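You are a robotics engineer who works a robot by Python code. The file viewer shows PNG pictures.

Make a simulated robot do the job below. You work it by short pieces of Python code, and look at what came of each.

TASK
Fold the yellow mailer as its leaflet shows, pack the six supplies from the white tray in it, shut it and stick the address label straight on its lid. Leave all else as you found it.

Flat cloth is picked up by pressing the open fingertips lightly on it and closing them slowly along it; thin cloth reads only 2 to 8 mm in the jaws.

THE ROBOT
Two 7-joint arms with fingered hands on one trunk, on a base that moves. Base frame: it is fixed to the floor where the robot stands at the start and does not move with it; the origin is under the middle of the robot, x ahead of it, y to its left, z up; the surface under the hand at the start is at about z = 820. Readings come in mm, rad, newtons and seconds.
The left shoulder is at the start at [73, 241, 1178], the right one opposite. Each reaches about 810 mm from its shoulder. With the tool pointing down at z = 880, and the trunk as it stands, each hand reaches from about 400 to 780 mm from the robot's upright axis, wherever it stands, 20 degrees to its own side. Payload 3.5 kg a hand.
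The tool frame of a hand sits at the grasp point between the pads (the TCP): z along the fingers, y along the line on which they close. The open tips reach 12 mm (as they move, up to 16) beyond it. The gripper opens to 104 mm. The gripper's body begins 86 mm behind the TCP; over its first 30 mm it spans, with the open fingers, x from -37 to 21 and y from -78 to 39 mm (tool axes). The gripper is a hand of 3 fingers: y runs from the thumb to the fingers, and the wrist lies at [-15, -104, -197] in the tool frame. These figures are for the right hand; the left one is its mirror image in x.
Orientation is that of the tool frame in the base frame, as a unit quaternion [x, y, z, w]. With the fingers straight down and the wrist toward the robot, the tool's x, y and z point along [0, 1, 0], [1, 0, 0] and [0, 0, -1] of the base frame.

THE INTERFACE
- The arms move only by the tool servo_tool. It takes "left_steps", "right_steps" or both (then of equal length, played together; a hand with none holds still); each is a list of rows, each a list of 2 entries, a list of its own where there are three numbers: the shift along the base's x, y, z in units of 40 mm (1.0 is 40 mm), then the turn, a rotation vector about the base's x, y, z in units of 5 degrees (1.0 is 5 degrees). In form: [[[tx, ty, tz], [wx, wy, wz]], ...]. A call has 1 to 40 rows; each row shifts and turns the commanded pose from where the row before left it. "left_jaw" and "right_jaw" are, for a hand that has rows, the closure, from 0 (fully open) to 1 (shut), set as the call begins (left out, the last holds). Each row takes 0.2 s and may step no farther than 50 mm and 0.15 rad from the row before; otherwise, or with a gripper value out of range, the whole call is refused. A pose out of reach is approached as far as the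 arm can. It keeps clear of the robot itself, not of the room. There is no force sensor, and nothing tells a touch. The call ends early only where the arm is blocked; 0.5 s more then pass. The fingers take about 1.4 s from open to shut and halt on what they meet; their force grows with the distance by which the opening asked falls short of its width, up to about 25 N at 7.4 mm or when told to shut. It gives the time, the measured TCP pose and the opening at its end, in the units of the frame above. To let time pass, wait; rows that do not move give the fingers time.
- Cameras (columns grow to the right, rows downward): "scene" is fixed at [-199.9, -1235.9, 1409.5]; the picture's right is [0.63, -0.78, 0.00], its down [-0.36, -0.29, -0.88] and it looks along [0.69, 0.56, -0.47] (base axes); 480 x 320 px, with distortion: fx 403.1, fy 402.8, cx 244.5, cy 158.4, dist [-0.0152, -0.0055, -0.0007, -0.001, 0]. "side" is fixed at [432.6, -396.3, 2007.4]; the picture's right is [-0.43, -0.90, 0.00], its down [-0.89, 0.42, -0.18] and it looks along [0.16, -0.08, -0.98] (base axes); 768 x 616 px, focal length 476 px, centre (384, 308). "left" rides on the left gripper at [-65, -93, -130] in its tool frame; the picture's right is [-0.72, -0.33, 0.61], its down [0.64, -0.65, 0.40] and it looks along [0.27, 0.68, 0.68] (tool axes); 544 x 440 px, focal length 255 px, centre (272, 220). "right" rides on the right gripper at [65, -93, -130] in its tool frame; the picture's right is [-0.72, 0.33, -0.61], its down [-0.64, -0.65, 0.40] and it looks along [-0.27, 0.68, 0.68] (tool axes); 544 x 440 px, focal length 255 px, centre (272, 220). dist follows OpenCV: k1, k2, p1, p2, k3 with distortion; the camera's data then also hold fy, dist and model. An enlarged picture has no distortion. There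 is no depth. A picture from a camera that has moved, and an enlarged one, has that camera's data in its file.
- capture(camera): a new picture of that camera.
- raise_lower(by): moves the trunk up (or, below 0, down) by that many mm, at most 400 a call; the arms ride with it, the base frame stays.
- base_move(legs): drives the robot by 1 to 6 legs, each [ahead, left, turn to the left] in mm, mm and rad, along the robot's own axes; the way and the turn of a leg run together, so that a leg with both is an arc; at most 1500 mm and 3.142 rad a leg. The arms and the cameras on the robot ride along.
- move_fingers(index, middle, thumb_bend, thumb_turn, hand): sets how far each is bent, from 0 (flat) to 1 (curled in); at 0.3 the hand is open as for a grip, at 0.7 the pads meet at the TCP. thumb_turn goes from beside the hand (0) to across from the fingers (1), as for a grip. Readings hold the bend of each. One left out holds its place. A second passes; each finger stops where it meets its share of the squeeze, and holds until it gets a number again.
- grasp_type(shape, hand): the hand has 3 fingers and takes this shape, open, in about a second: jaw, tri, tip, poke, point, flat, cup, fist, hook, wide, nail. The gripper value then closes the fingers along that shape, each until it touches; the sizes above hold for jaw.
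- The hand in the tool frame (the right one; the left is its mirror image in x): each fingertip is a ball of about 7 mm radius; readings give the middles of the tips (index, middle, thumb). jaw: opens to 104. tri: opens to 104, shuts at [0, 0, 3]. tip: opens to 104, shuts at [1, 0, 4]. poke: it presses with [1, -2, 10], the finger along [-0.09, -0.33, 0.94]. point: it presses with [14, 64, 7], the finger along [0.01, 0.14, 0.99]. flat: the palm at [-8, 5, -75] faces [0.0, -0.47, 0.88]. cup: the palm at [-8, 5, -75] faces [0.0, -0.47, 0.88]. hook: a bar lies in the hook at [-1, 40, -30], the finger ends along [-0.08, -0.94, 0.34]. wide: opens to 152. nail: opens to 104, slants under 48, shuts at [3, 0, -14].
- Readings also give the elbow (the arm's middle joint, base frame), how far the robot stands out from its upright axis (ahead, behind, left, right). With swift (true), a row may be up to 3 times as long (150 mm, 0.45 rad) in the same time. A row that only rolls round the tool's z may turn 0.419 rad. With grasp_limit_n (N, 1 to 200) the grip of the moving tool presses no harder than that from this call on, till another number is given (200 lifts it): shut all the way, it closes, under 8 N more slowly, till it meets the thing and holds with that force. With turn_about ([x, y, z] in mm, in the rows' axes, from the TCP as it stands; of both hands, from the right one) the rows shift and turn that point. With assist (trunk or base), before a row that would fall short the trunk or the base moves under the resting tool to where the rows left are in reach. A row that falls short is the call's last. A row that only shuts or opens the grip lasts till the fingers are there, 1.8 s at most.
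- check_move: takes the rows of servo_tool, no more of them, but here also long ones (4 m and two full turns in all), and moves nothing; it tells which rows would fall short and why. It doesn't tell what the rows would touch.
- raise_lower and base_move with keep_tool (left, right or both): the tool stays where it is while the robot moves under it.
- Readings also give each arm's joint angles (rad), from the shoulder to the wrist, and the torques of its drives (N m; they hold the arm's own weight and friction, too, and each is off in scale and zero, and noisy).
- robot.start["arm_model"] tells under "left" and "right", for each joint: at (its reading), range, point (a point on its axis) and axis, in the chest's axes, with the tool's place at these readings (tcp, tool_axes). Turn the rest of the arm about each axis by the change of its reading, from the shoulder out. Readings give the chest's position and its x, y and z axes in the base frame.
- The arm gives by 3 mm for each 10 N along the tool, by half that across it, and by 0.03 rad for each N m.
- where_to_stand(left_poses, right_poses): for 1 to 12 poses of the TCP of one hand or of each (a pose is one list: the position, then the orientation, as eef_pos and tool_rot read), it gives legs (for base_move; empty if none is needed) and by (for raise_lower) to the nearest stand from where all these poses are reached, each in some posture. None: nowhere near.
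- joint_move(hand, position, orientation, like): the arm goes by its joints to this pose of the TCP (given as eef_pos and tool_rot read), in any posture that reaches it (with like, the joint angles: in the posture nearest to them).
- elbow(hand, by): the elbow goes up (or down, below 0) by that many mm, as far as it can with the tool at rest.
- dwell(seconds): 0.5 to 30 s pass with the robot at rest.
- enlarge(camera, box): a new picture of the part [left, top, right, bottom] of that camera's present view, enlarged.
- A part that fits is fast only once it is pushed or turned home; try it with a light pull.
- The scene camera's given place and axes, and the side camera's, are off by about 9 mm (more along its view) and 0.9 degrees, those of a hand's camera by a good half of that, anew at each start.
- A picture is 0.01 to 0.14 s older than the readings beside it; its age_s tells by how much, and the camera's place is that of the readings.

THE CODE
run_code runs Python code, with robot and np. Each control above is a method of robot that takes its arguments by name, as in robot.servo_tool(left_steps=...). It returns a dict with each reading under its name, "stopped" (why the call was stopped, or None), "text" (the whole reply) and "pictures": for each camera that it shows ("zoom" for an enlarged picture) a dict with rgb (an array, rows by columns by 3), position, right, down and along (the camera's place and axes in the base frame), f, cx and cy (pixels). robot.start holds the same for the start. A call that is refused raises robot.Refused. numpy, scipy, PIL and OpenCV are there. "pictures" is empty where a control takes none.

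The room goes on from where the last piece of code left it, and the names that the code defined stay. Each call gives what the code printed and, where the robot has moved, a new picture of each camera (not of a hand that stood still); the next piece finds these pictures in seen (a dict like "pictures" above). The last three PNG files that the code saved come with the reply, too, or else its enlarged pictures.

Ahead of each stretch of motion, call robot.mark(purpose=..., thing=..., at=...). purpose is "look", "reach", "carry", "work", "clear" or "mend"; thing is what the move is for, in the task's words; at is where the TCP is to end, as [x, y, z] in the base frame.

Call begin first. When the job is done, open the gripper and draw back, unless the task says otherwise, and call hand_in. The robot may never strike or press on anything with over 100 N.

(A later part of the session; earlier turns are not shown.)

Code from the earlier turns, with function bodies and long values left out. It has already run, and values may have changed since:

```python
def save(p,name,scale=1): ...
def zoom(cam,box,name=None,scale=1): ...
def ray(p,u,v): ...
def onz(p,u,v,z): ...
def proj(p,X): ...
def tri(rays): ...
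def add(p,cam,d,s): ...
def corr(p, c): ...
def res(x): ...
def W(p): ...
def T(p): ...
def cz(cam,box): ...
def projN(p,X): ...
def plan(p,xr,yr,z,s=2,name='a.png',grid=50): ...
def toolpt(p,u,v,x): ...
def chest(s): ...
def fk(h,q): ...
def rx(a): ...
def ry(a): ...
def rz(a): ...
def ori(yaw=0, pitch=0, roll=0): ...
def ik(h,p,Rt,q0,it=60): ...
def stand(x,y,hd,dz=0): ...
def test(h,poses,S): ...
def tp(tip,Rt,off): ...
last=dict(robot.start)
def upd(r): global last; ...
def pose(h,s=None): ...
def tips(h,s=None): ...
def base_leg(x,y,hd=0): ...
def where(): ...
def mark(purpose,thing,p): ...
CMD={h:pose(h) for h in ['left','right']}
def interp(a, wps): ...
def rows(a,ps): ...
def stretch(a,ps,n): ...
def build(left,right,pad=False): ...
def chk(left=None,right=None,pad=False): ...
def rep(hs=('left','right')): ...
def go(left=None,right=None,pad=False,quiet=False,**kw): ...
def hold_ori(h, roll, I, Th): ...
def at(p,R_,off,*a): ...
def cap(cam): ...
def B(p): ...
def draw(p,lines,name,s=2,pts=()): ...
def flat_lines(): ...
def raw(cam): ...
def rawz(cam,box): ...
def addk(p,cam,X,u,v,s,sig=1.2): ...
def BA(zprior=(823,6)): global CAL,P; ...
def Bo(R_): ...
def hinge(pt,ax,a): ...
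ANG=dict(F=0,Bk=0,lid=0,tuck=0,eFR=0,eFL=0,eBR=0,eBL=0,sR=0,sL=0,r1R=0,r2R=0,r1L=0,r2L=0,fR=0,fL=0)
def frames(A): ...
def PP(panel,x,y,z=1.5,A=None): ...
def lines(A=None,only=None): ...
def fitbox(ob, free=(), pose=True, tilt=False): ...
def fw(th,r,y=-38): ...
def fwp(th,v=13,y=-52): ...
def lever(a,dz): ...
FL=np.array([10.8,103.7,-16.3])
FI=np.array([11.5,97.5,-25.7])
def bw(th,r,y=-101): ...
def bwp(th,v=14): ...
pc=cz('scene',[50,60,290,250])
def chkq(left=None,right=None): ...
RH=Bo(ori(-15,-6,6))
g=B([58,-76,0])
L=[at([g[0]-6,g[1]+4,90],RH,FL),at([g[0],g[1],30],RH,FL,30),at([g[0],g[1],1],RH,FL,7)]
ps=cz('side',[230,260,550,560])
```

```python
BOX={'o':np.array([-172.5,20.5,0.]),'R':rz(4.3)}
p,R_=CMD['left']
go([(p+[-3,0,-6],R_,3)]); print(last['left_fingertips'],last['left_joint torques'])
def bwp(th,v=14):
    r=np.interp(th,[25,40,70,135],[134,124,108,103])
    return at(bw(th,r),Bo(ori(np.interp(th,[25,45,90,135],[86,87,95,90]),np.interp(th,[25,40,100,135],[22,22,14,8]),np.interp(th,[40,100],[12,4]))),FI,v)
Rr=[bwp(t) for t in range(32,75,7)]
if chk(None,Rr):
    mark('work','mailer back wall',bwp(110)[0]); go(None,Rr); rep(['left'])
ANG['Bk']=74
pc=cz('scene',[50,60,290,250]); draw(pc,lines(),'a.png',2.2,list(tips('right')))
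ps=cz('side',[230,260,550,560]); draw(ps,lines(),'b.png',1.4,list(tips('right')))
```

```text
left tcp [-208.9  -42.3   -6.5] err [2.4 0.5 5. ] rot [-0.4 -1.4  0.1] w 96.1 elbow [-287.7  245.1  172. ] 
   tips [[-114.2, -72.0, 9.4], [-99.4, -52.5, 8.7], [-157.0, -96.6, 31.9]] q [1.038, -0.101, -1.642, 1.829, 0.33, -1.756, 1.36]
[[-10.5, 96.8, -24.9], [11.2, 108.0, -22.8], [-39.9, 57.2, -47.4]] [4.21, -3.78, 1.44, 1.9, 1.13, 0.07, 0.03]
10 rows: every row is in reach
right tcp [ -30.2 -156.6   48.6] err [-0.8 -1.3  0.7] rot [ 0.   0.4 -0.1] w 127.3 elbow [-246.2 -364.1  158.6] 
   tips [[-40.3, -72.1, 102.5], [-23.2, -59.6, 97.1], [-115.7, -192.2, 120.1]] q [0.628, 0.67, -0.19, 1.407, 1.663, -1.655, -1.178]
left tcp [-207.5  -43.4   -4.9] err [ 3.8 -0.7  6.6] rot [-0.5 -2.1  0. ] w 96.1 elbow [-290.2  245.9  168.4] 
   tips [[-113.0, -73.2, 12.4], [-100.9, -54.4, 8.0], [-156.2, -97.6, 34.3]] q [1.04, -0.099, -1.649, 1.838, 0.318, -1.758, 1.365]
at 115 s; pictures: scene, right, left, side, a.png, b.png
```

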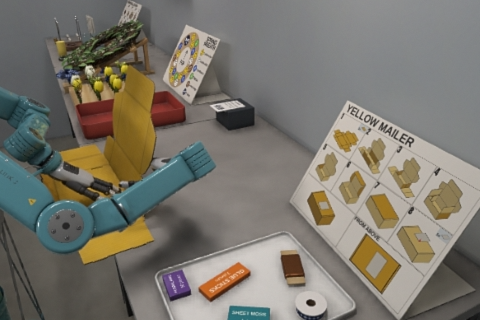

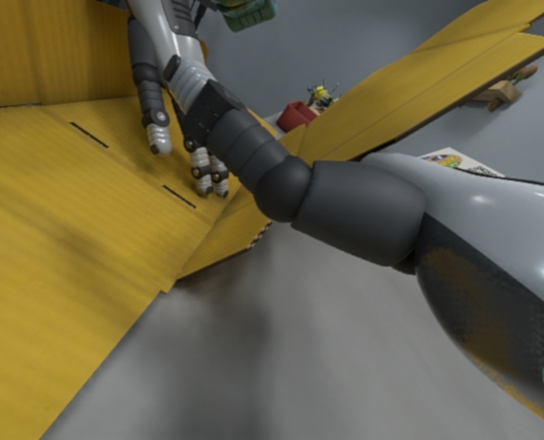

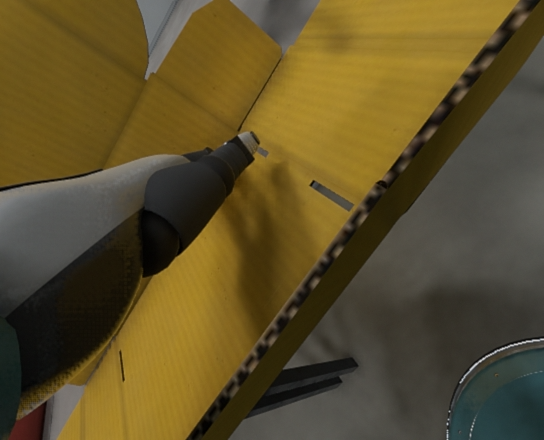

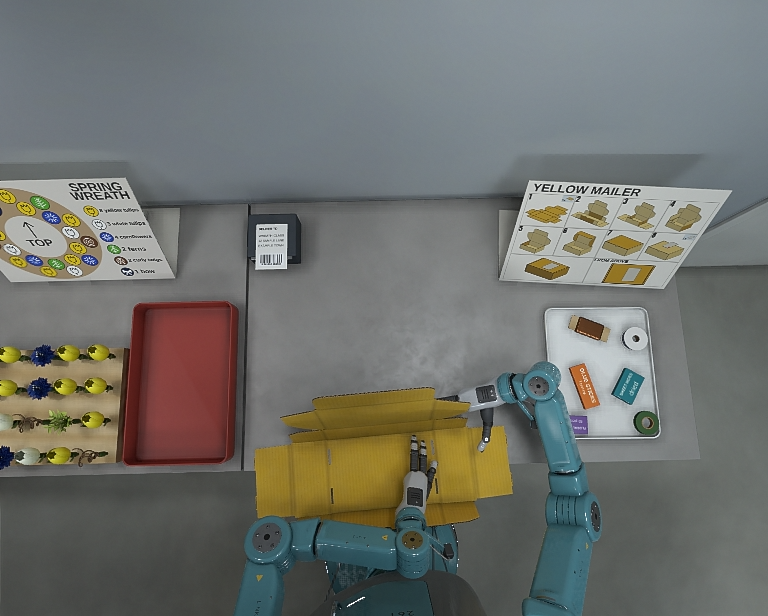

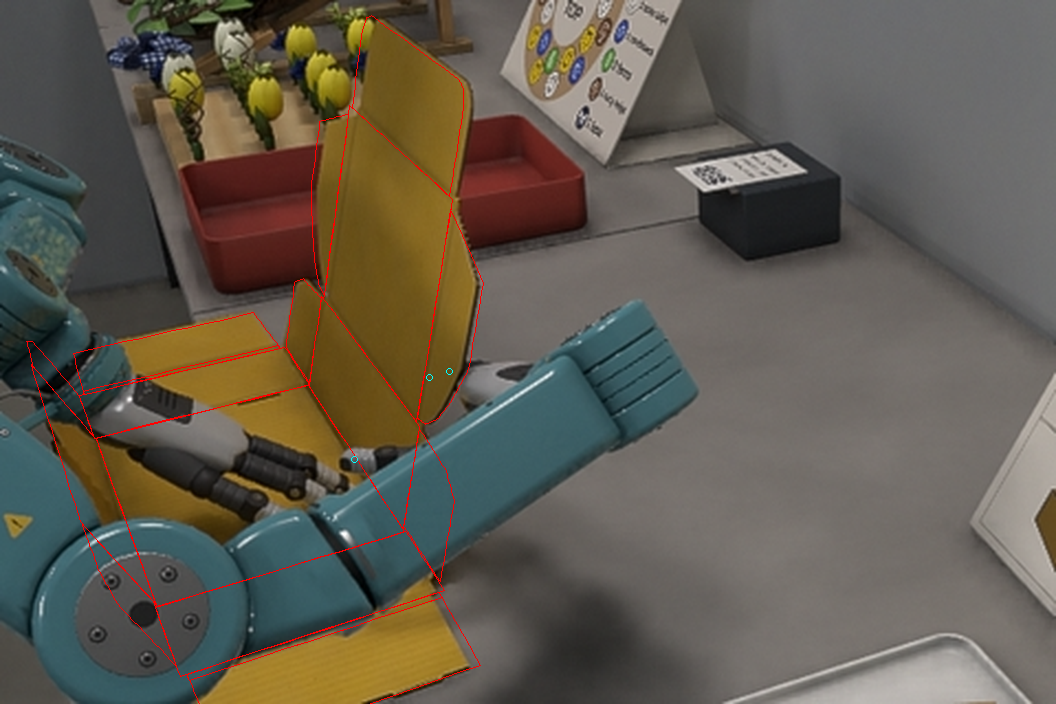

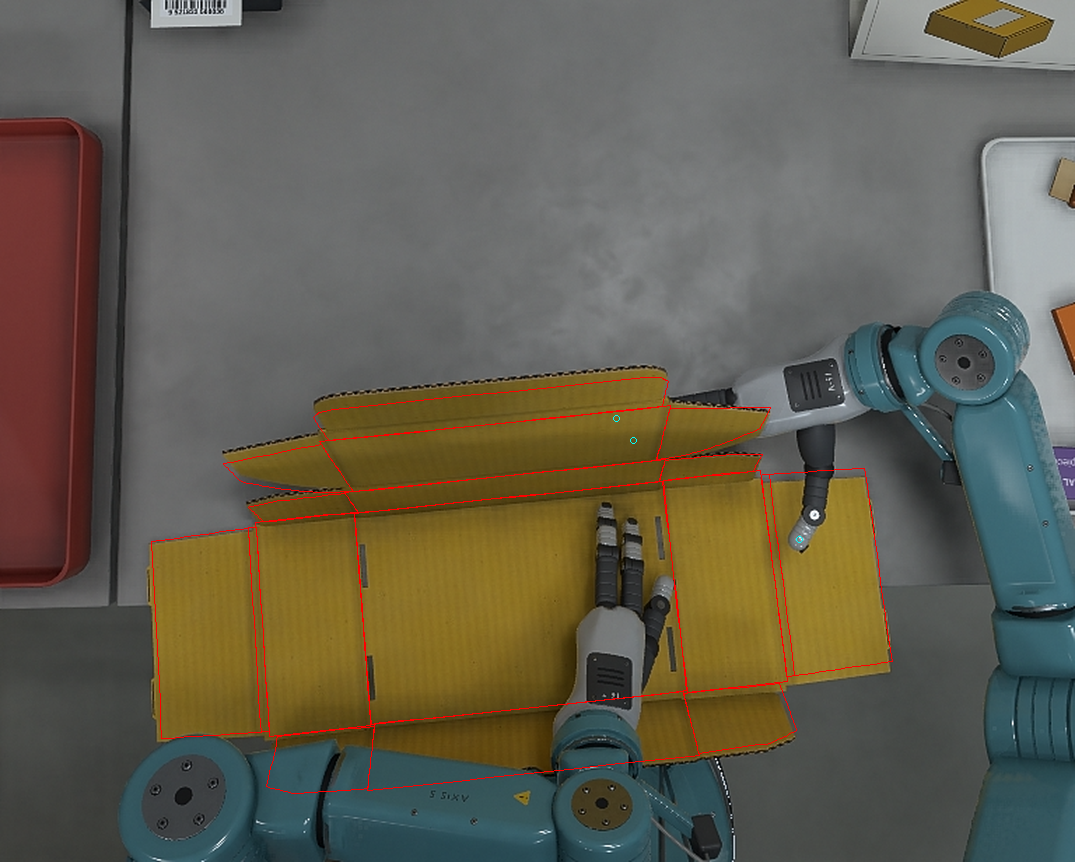

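```python
fitbox([(ps,1.4,'r2L',78,301,149,544),(ps,1.4,'r2R',78,-301,867,477),(ps,1.4,'r2R',-78,-301,891,671),(ps,1.4,'r2L',-78,301,157,742),(ps,1.4,'fL',297,193,223,453),(ps,1.4,'eFR',-149,-206,795,740),(pc,2.2,'r2R',78,-301,470,667),(pc,2.2,'lid',330,-120,457,200)],['F','Bk'])
p,R_=CMD['left']; pr,Rr_=CMD['right']
L=[(p+[9,0,2],R_,9),(p+[64,0,2],R_,11)]
Rr=[(pr+[3,0,0],Rr_),(pr+[60,0,0],Rr_,11.5)]
mark('work','yellow mailer',L[-1][0])
if chk(L,Rr): go(L,Rr)
BOX['o']=BOX['o']+[55,0,0]
ps=cz('side',[230,260,550,560]); draw(ps,lines(),'b.png',1.4,list(tips('right')))
```

```text
fit [-177.    22.1    3.8   67.9   71.6] res [ 1.4 -0.1 -2.2 -0.1 -0.8  0.   1.6 -0.9 -0.3  1.6 -0.6  0.  -0.7  0.7  1.3  1.3]
7 rows: every row is in reach
left tcp [-147.7  -43.7   -4.2] err [-0.5 -1.   5.3] rot [-0.6 -1.8 -0.5] w 96.1 elbow [-278.7  241.   181.7] 
   tips [[-53.5, -74.3, 12.5], [-42.0, -56.2, 8.7], [-96.7, -98.4, 34.7]] q [1.089, -0.117, -1.566, 1.646, 0.37, -1.613, 1.234]
right tcp [  31.6 -155.1   51.3] err [1.  0.2 3.4] rot [ 0.2  0.3 -0.3] w 116.7 elbow [-194.5 -327.3  188.8] 
   tips [[10.9, -80.0, 93.7], [38.8, -58.2, 100.1], [-54.3, -190.5, 122.5]] q [0.906, 0.578, -0.286, 0.997, 1.588, -1.71, -1.344]
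at 117 s; pictures: scene, right, left, side, b.png
```

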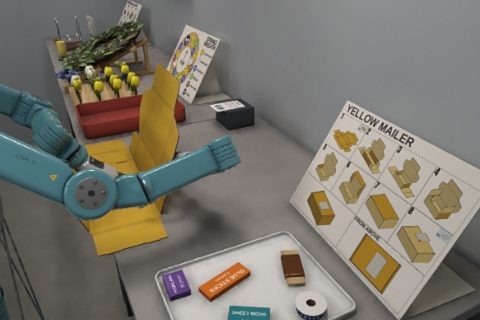

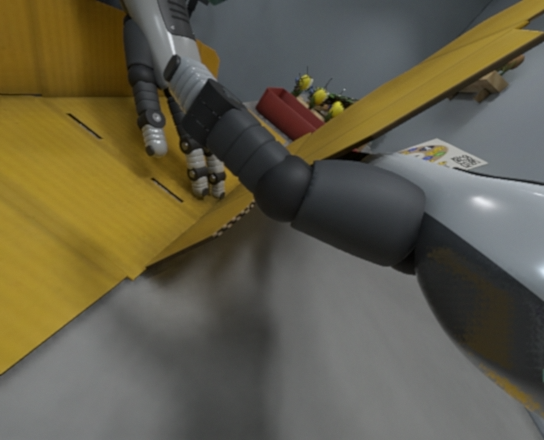

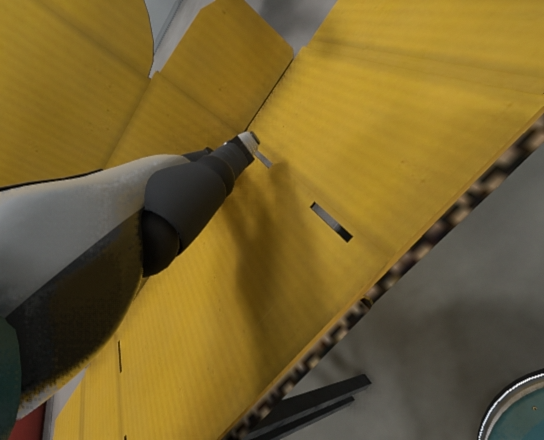

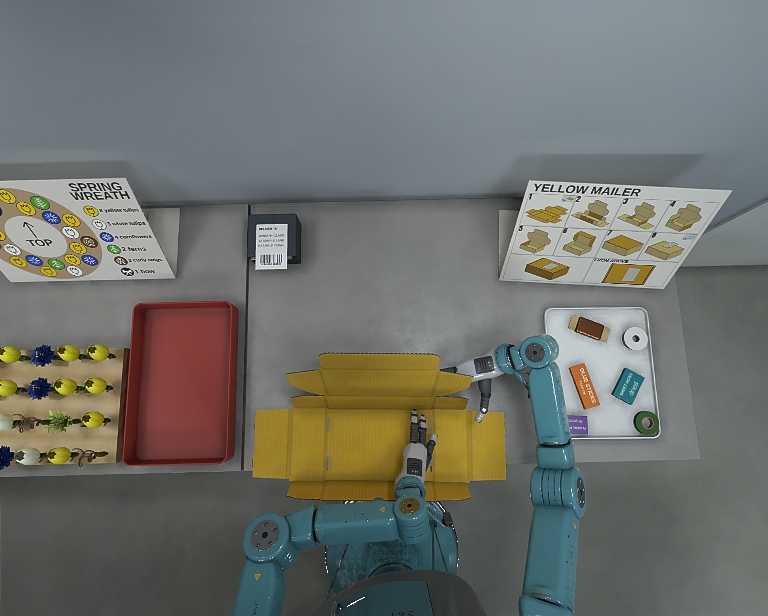

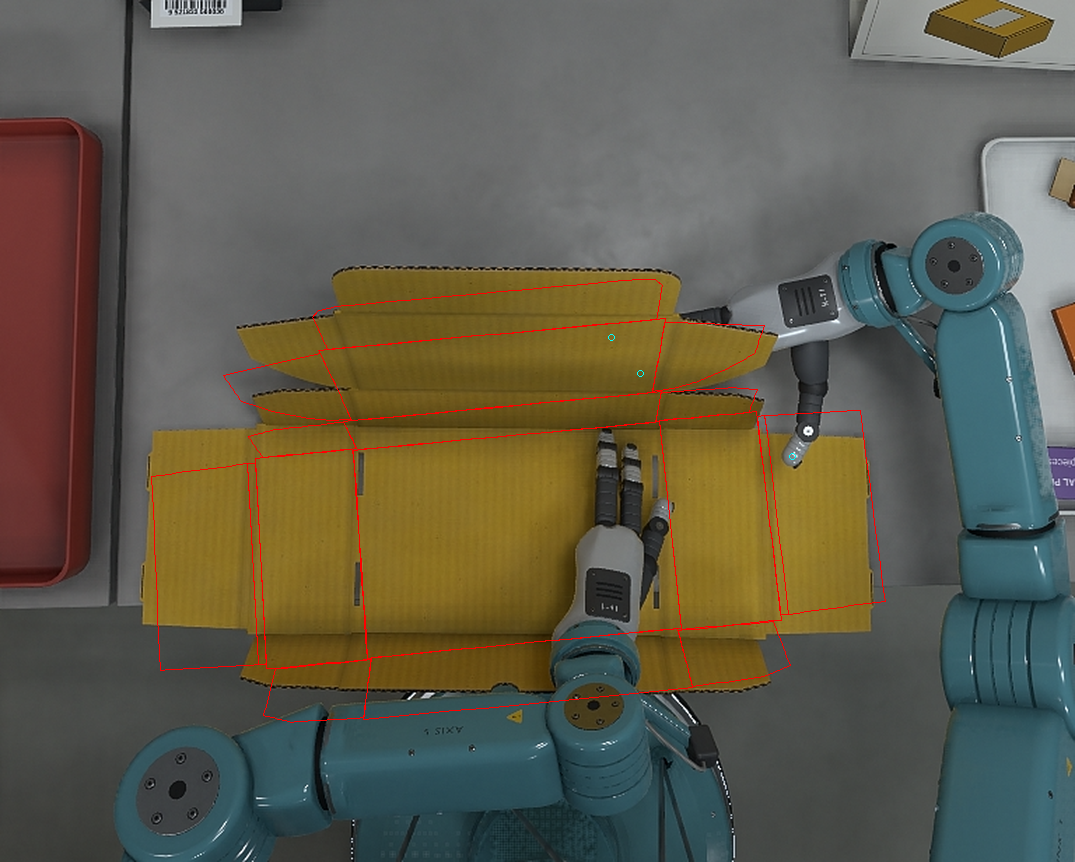

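```python
fitbox([(ps,1.4,'r2L',78,301,152,432),(ps,1.4,'r2R',78,-301,865,438),(ps,1.4,'r2R',-78,-301,872,631),(ps,1.4,'r2L',-78,301,142,624),(ps,1.4,'fL',297,193,237,327),(ps,1.4,'eFR',-149,-206,770,683),(ps,1.4,'eBR',149,-206,764,402)],['F','Bk'])
def bwp(th,v=14):
    r=np.interp(th,[25,45,70,135],[118,114,108,103])
    return at(bw(th,r,-103),Bo(ori(np.interp(th,[25,45,90,135],[90,92,96,90]),np.interp(th,[25,40,100,135],[22,22,14,8]),np.interp(th,[40,100],[12,4]))),FI,v)
RH=Bo(ori(-10,2,6)); g=B([52,-88,0])
p,R_=CMD['left']
Rr=[bwp(60),bwp(47)]
L=[(p+[-2,0,19],R_,7),at([g[0],g[1],17],RH,FL,12,4),at([g[0],g[1],-6],RH,FL,6)]
if chk(None,Rr) and chk(L):
    mark('clear','mailer back wall',Rr[-1][0]); go(None,Rr)
    mark('reach','mailer base',L[-1][0]); go(L); print(last['left_fingertips'])
ANG['Bk']=47
pc=cz('scene',[50,60,290,250]); draw(pc,lines(),'a.png',2.2,list(tips('right')))
ps=cz('side',[230,260,550,560]); draw(ps,lines(),'b.png',1.4,list(tips('right')))
```

```text
fit [-115.2   28.6   -1.9   68.9   69.3] res [ 1.7 -0.1 -0.9 -0.2 -1.1 -0.3  1.3  0.3 -0.1 -0.2 -0.3 -0.  -0.6  0.8]
4 rows: every row is in reach
10 rows: every row is in reach
right tcp [  48.6 -164.1   20.5] err [-0.8 -2.5  1.9] rot [0.  0.  0.1] w 123.0 elbow [-185.7 -314.4  197.1] 
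   tips [[44.4, -82.8, 82.8], [69.5, -71.7, 73.6], [-36.3, -194.2, 95.2]] q [0.96, 0.534, -0.271, 0.728, 1.58, -1.663, -1.447]
left tcp [-169.6  -49.5  -21.5] err [-0.8 -1.2  5.4] rot [-0.9 -2.1 -0.2] w 96.1 elbow [-305.1  251.   151.6] 
   tips [[-79.7, -82.3, 9.3], [-59.8, -63.7, 16.7], [-126.4, -104.3, 25.9]] q [0.965, -0.075, -1.632, 1.751, 0.106, -1.607, 1.269]
[[-10.5, 96.8, -24.9], [12.4, 112.8, -28.9], [-39.9, 57.2, -47.4]]
at 121 s; pictures: scene, right, left, side, a.png, b.png
```

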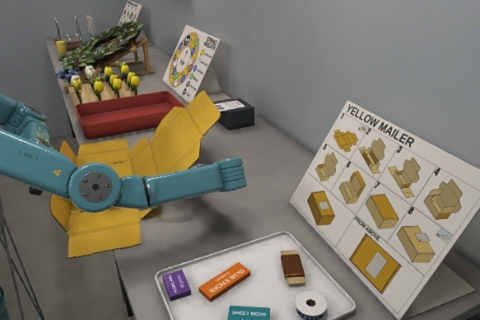

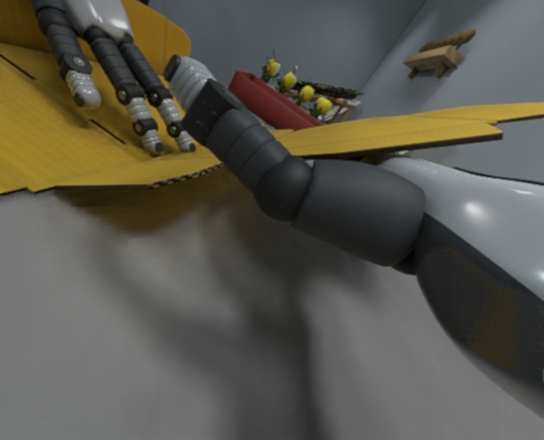

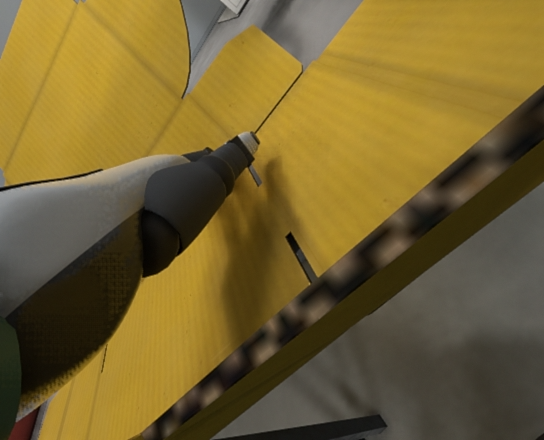

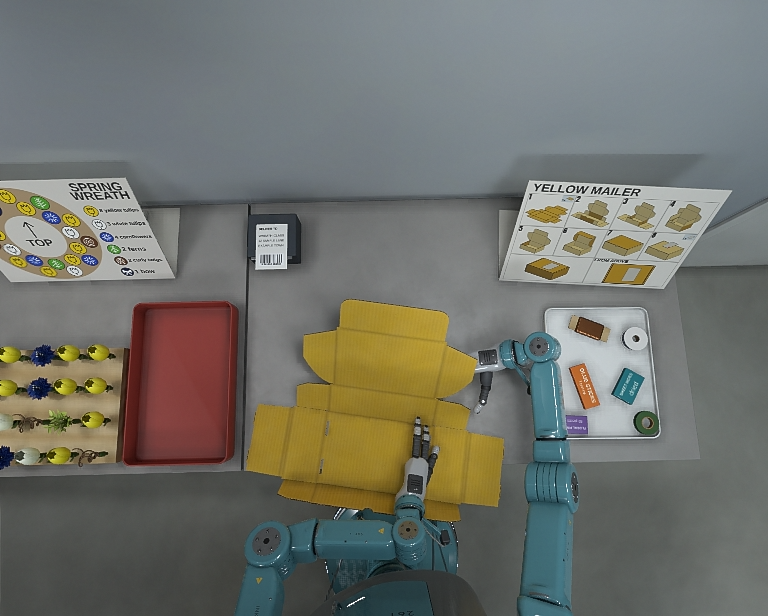

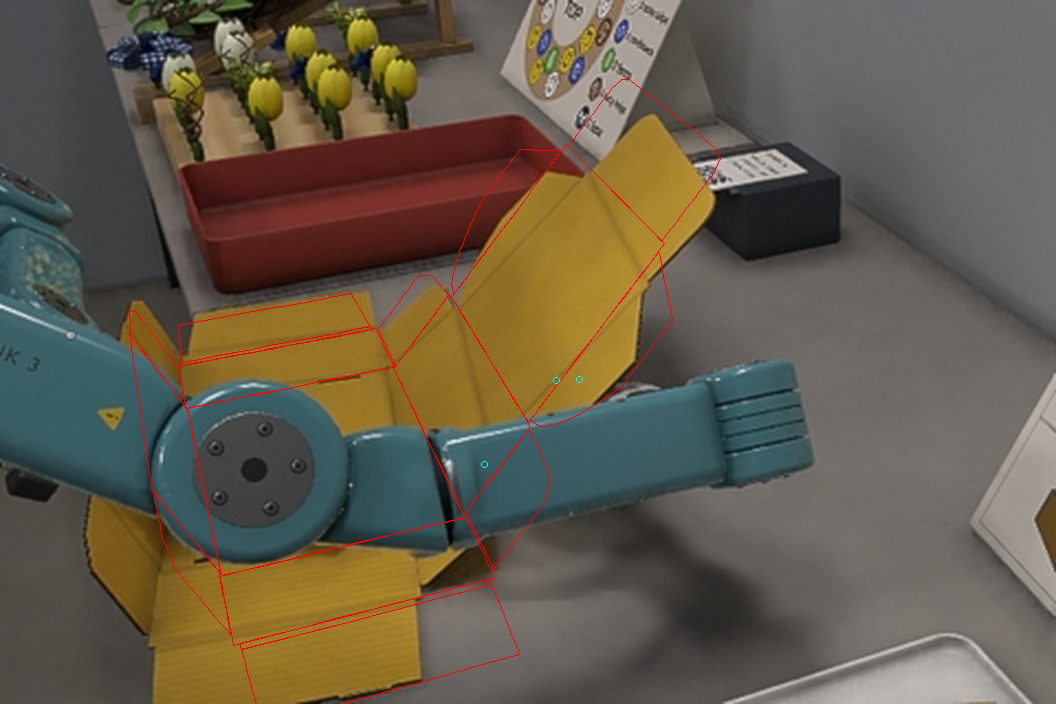

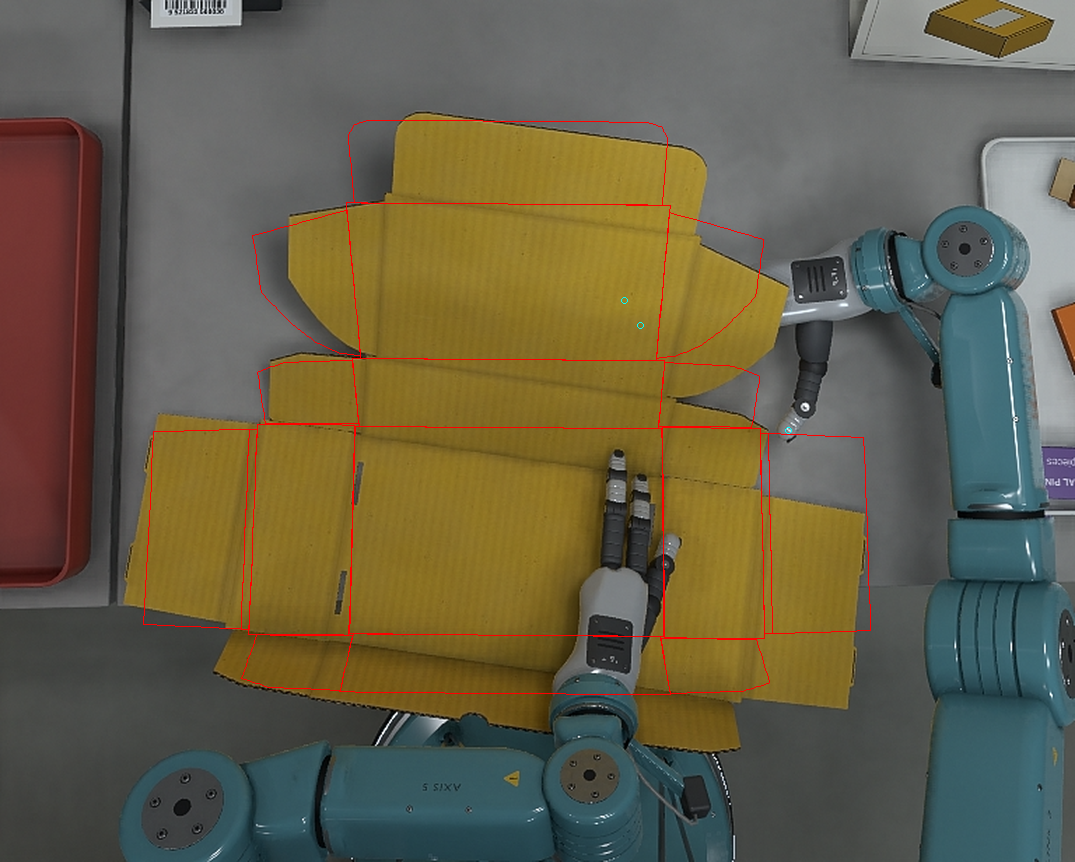

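```python
BOX={'o':np.array([-140,30,0.]),'R':rz(-9)}
fitbox([(ps,1.4,'r2L',78,301,158,414),(ps,1.4,'r2R',78,-301,864,514),(ps,1.4,'r2R',-78,-301,848,709),(ps,1.4,'r2L',-78,301,124,604),(ps,1.4,'fL',297,193,289,215),(ps,1.4,'eFR',-149,-206,740,748),(ps,1.4,'eBR',149,-206,767,428),(ps,1.4,'lid',330,120,386,193),(pc,2.2,'lid',330,-120,647,287),(pc,2.2,'fL',297,193,548,172),(pc,2.2,'r2R',78,-301,421,681),(pc,2.2,'r2L',78,301,370,292)],['F','Bk','lid'])
def inB(p): return (np.array(p)-BOX['o'])@BOX['R']
print(inB(tips('left')),inB(tips('right')))
```

```text
fit [-137.3   38.6   -9.3   69.4   36.6    6.5] res [ 0.7 -1.   0.5 -0.5 -1.1 -0.7  0.4 -1.3  0.4  1.3 -0.8 -0.1  0.3  0.7 -0.7  1.4  1.  -0.2 -0.1  1.7 -0.1 -0.4 -1.4  0.3]
[[  76.4 -110.     9.3]
 [  93.1  -88.4   16.7]
 [  33.9 -139.2   25.9]] [[ 203.1  -89.6   82.8]
 [ 221.9  -74.7   73.3]
 [ 137.4 -212.8   95. ]]
at 121 s; pictures: none, as the robot has not moved
```

```python
Rr=[at([48,-86,55],ori(88,21,10),FI,12),at([42,-92,24],ori(86,15,8),FI,12)]
mark('mend','mailer back wall',Rr[-1][0])
if chk(None,Rr): go(None,Rr)
pc=cz('scene',[50,60,290,250]); draw(pc,lines(),'a.png',2.2,list(tips('right')))
ps=cz('side',[230,260,550,560]); draw(ps,lines(),'b.png',1.4,list(tips('right')))
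```

```text
6 rows: every row is in reach
right tcp [  39.5 -181.7  -24.8] err [-0.8 -2.1  2.4] rot [-0.  -0.1 -0.1] w 124.7 elbow [-211.  -329.3  170.8] 
   tips [[40.2, -94.5, 26.2], [63.5, -85.4, 19.4], [-50.7, -198.6, 47.8]] q [0.808, 0.572, -0.258, 0.88, 1.527, -1.534, -1.435]
at 123 s; pictures: scene, right, left, side, a.png, b.png
```

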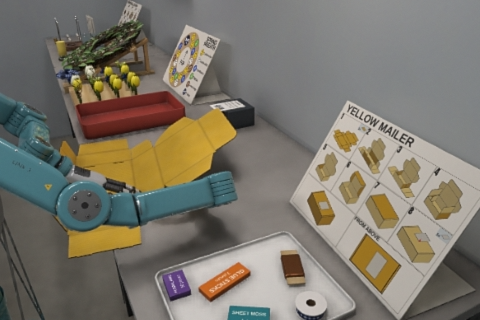

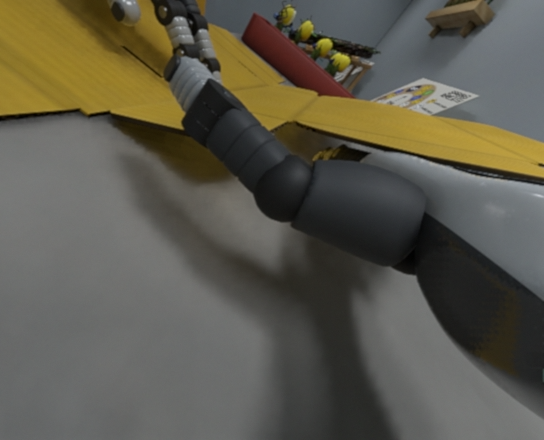

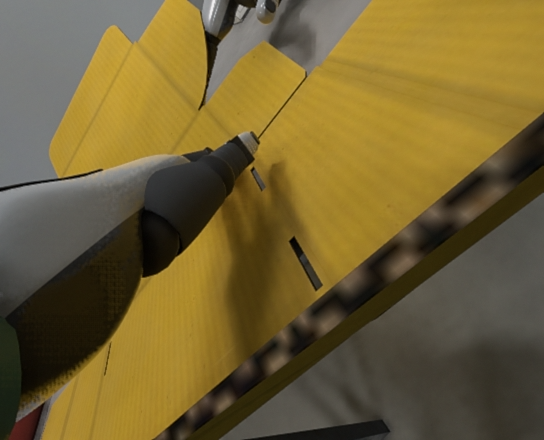

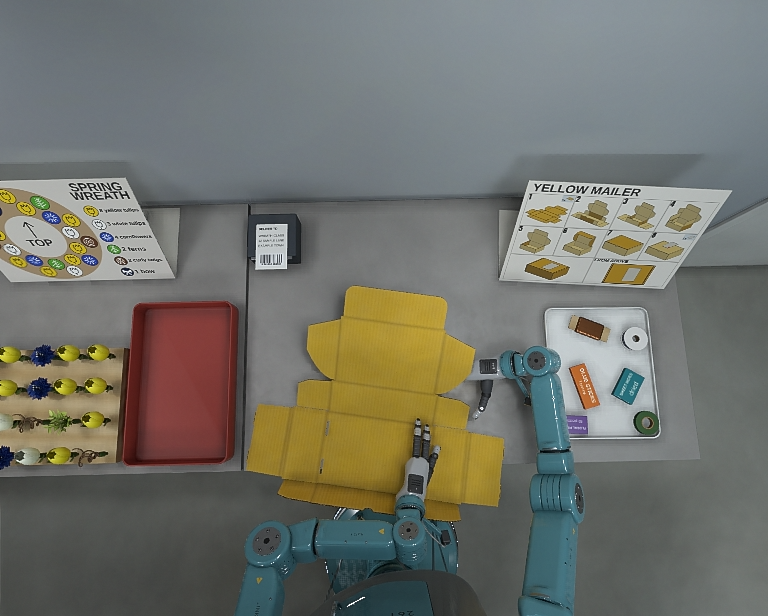

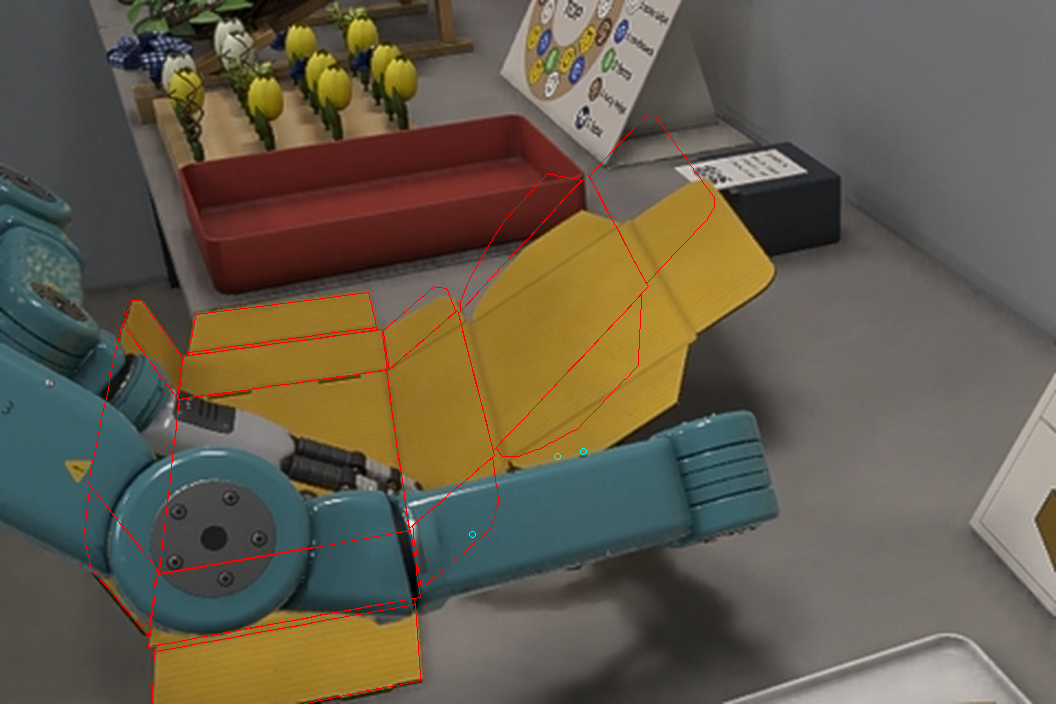

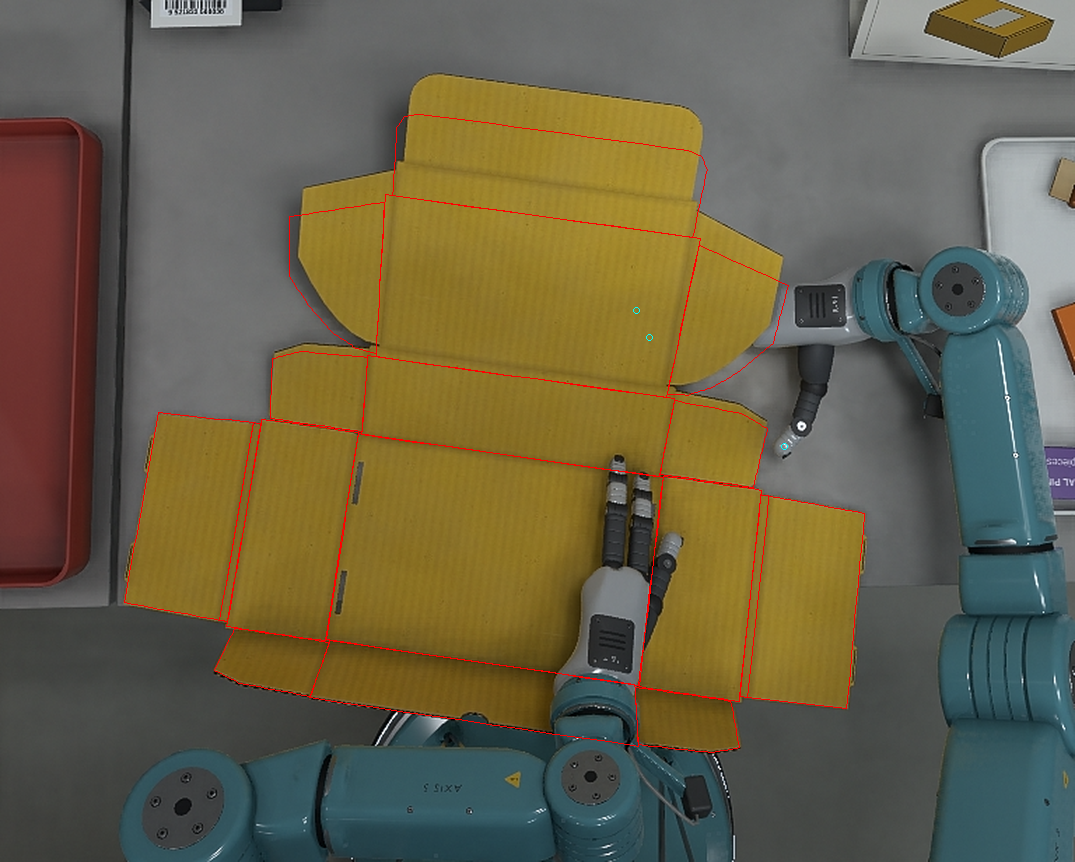

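```python
fitbox([(ps,1.4,'fL',297,193,302,188),(ps,1.4,'eBR',149,-206,767,421),(ps,1.4,'lid',330,120,397,161),(ps,1.4,'eBL',149,206,272,352),(pc,2.2,'lid',330,-120,697,337),(pc,2.2,'fL',297,193,581,210)],['Bk','lid'],pose=False)
p,R_=CMD['left']; pr,Rr_=CMD['right']
L=[(p+[2,0,9],R_,9),(p+[40,-8,9],R_,9)]
Rr=[(pr+[22,-6,0],rz(-3)@Rr_)]
mark('mend','yellow mailer',L[-1][0])
if chk(L,Rr): go(L,Rr)
ps=cz('side',[230,260,550,560]); draw(ps,lines(),'b.png',1.4,list(tips('right')))
```

```text
fit [28.  -0.2] res [ 1.   1.3 -0.6  1.   0.   1.8  2.6  0.8 -1.5  1.1  0.1  1. ]
7 rows: every row is in reach
left tcp [-127.8  -57.1  -12.3] err [ 1.  -0.8  5.6] rot [-0.4 -1.5 -0.2] w 96.1 elbow [-293.3  240.3  164. ] 
   tips [[-37.6, -90.1, 17.4], [-25.6, -69.7, 11.4], [-84.1, -112.2, 34.2]] q [1.005, -0.122, -1.56, 1.611, 0.164, -1.529, 1.192]
right tcp [  61.8 -186.6  -25.2] err [-0.5 -1.   2. ] rot [ 0.1  0.  -0.2] w 124.8 elbow [-191.2 -321.1  186. ] 
   tips [[67.3, -99.9, 24.8], [91.1, -91.8, 19.2], [-29.1, -198.7, 47.6]] q [0.901, 0.548, -0.267, 0.721, 1.503, -1.517, -1.477]
at 125 s; pictures: scene, right, left, side, b.png
```

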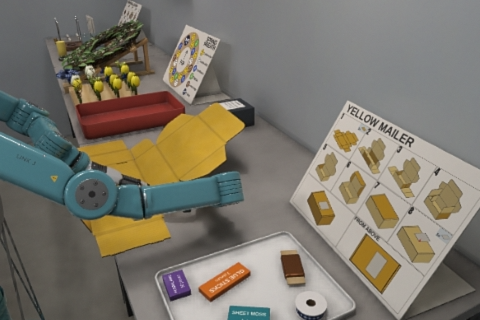

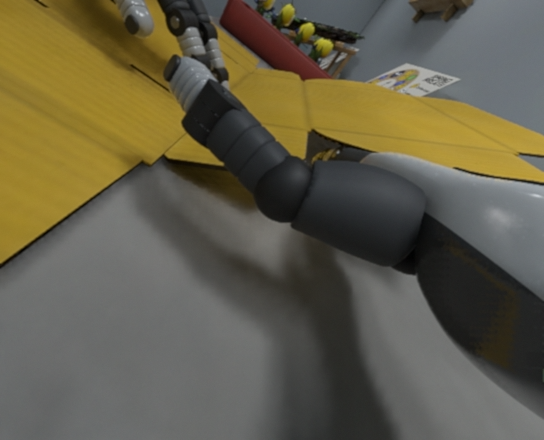

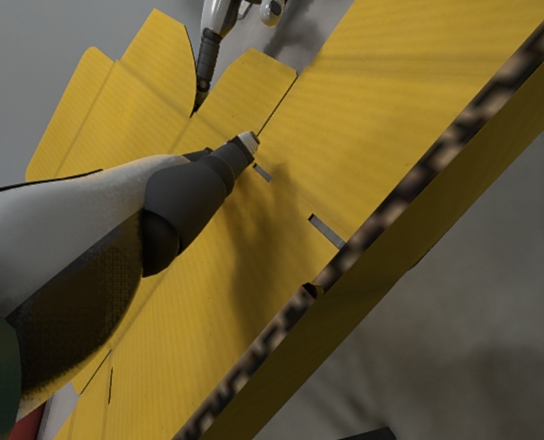

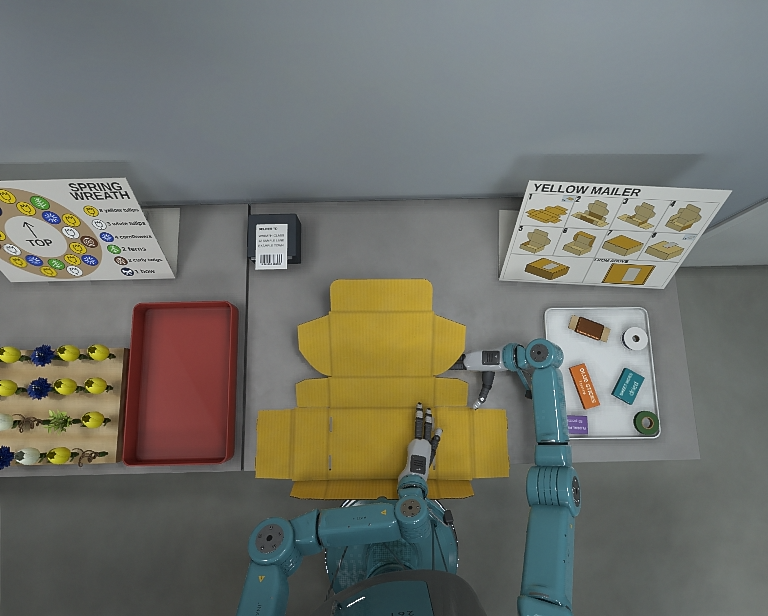

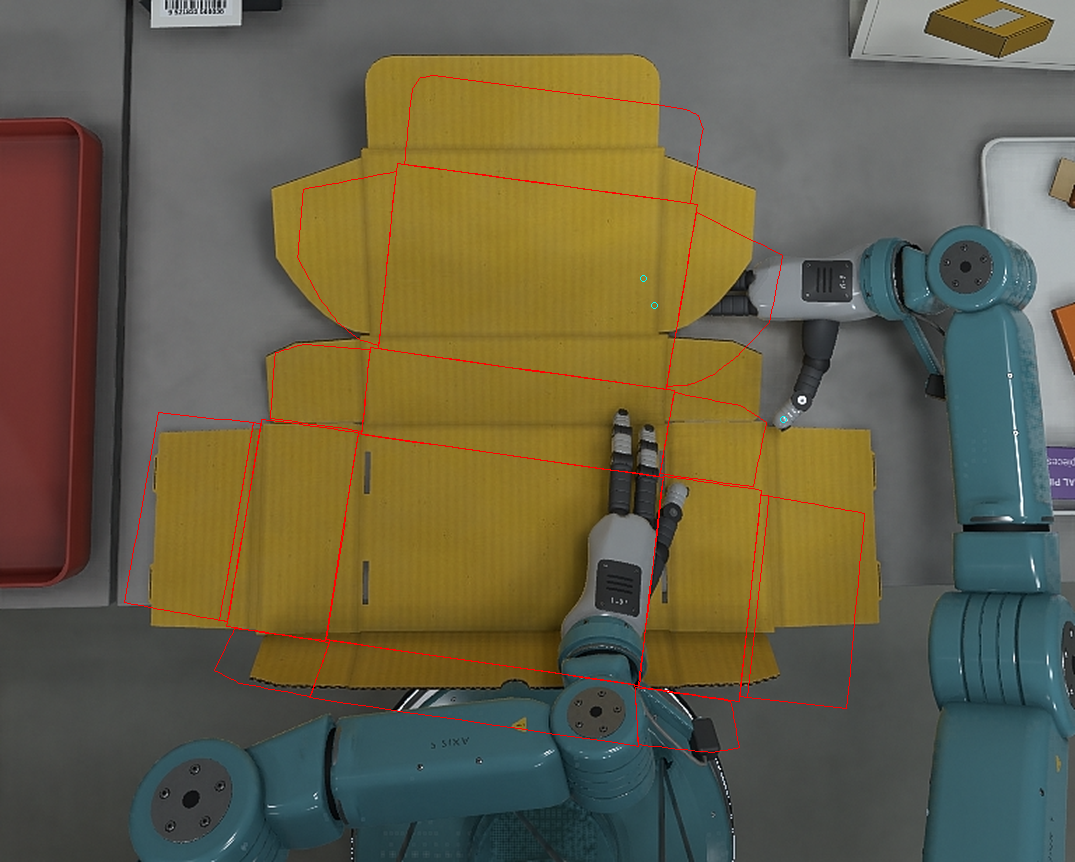

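```python
p,R_=CMD['left']
BOX={'o':np.array([-113,22,0.]),'R':rz(-1.2)}
RH=Bo(ori(-10,1,6)); g=B([46,-86,0])
L=[(p+[2,0,24],R_,8),at([g[0],g[1],27],RH,FL,20,4)]
mark('reach','mailer base',at([g[0],g[1],-5],RH,FL)[0]); go(L)
ps=cz('side',[230,260,550,560]); draw(ps,lines(),'b.png',1.4,list(tips('right')))
```

```text
left tcp [-172.8  -52.1    7.8] err [-0.9  1.5 -0.1] rot [ 0.  -0.   0.1] w 96.1 elbow [-295.7  236.7  161. ] 
   tips [[-80.8, -83.6, 33.2], [-69.2, -62.8, 27.0], [-126.1, -106.9, 51.8]] q [0.995, -0.119, -1.56, 1.782, 0.195, -1.721, 1.23]
at 127 s; pictures: scene, left, side, b.png
```

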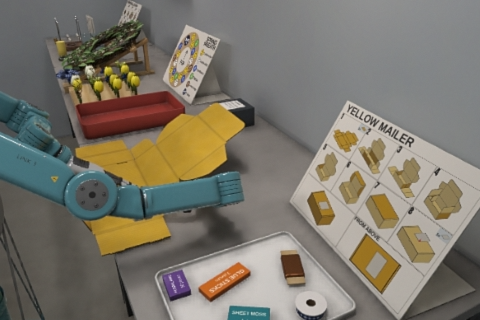

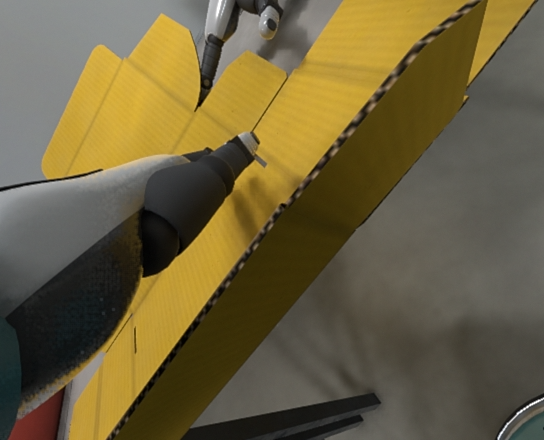

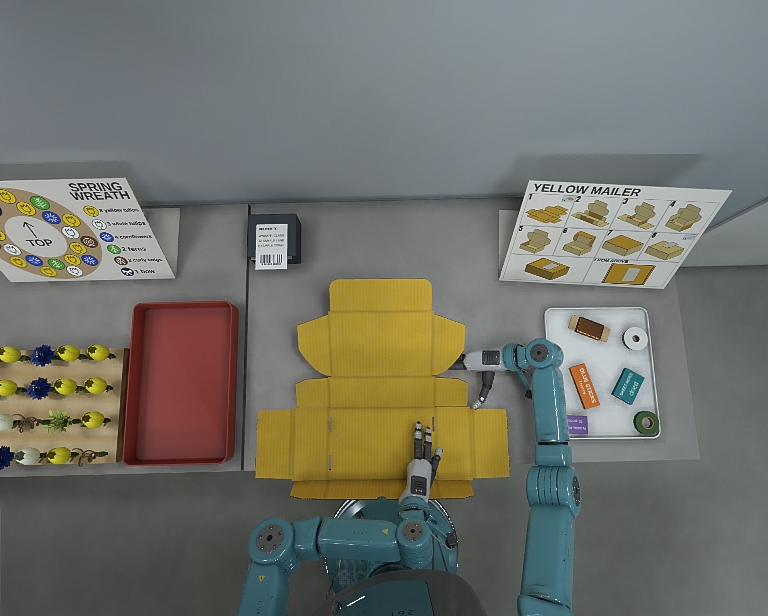

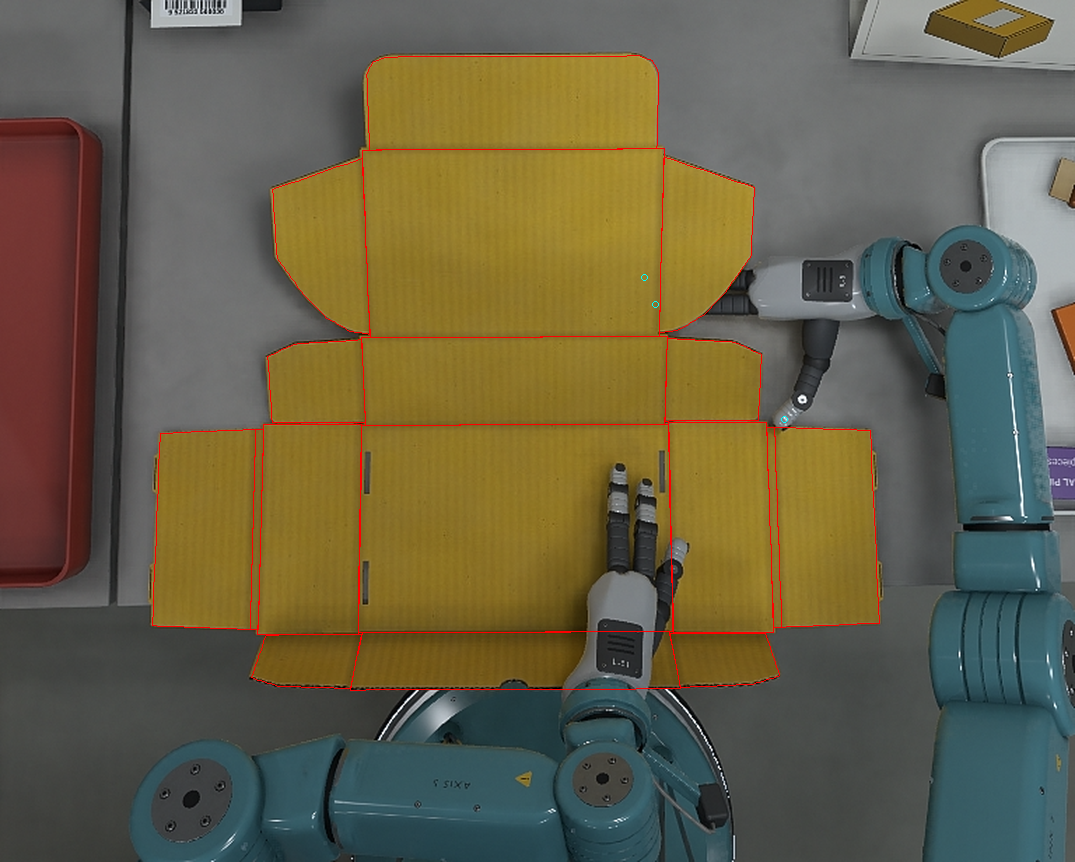

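```python
mark('work','mailer base',at([g[0],g[1],-6],RH,FL)[0]); go([at([g[0],g[1],12],RH,FL,15),at([g[0]-2,g[1],-7],RH,FL,6.5)])
def bwp(th,v=15):
    r=np.interp(th,[25,45,70,135],[106,106,104,102])
    return at(bw(th,r,-103),Bo(ori(np.interp(th,[25,45,90,135],[86,89,96,90]),np.interp(th,[25,40,100,135],[18,20,14,8]),np.interp(th,[40,100],[10,4]))),FI,v)
Rr=[bwp(t) for t in range(26,107,8)]
if chk(None,Rr):
    mark('work','mailer back wall',bwp(135)[0]); go(None,Rr); rep(['left'])
ANG['Bk']=106
pc=cz('scene',[30,40,270,250]); draw(pc,lines(),'a.png',2.2,list(tips('right')))
ps=cz('side',[230,260,550,560]); draw(ps,lines(),'b.png',1.4,list(tips('right')))
```

```text
left tcp [-173.3  -54.3  -21.3] err [ 0.7 -0.7  4.8] rot [-0.5 -2.  -0. ] w 0.1 elbow [-300.9  240.3  150. ] 
   tips [[-82.5, -86.4, 6.9], [-66.8, -65.7, 6.3], [-128.2, -108.8, 24.7]] q [0.962, -0.103, -1.63, 1.733, 0.12, -1.639, 1.278]
14 rows: every row is in reach
right tcp [ -39.8 -171.3   57.2] err [-0.7 -0.2  2.1] rot [ 0.5  0.1 -0.1] w 127.2 elbow [-266.5 -391.5  161.6] 
   tips [[-45.0, -89.0, 96.4], [-30.1, -72.8, 100.2], [-132.1, -197.2, 124.2]] q [0.536, 0.752, -0.152, 1.581, 1.641, -1.576, -1.103]
left tcp [-172.6  -54.3  -18.8] err [ 1.4 -0.8  7.3] rot [-0.4 -2.2 -0.1] w 96.2 elbow [-305.9  242.1  153.5] 
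   tips [[-82.7, -87.5, 9.2], [-67.7, -66.5, 8.0], [-127.8, -108.9, 27.3]] q [0.962, -0.101, -1.632, 1.731, 0.119, -1.635, 1.278]
at 133 s; pictures: scene, right, left, side, a.png, b.png
```

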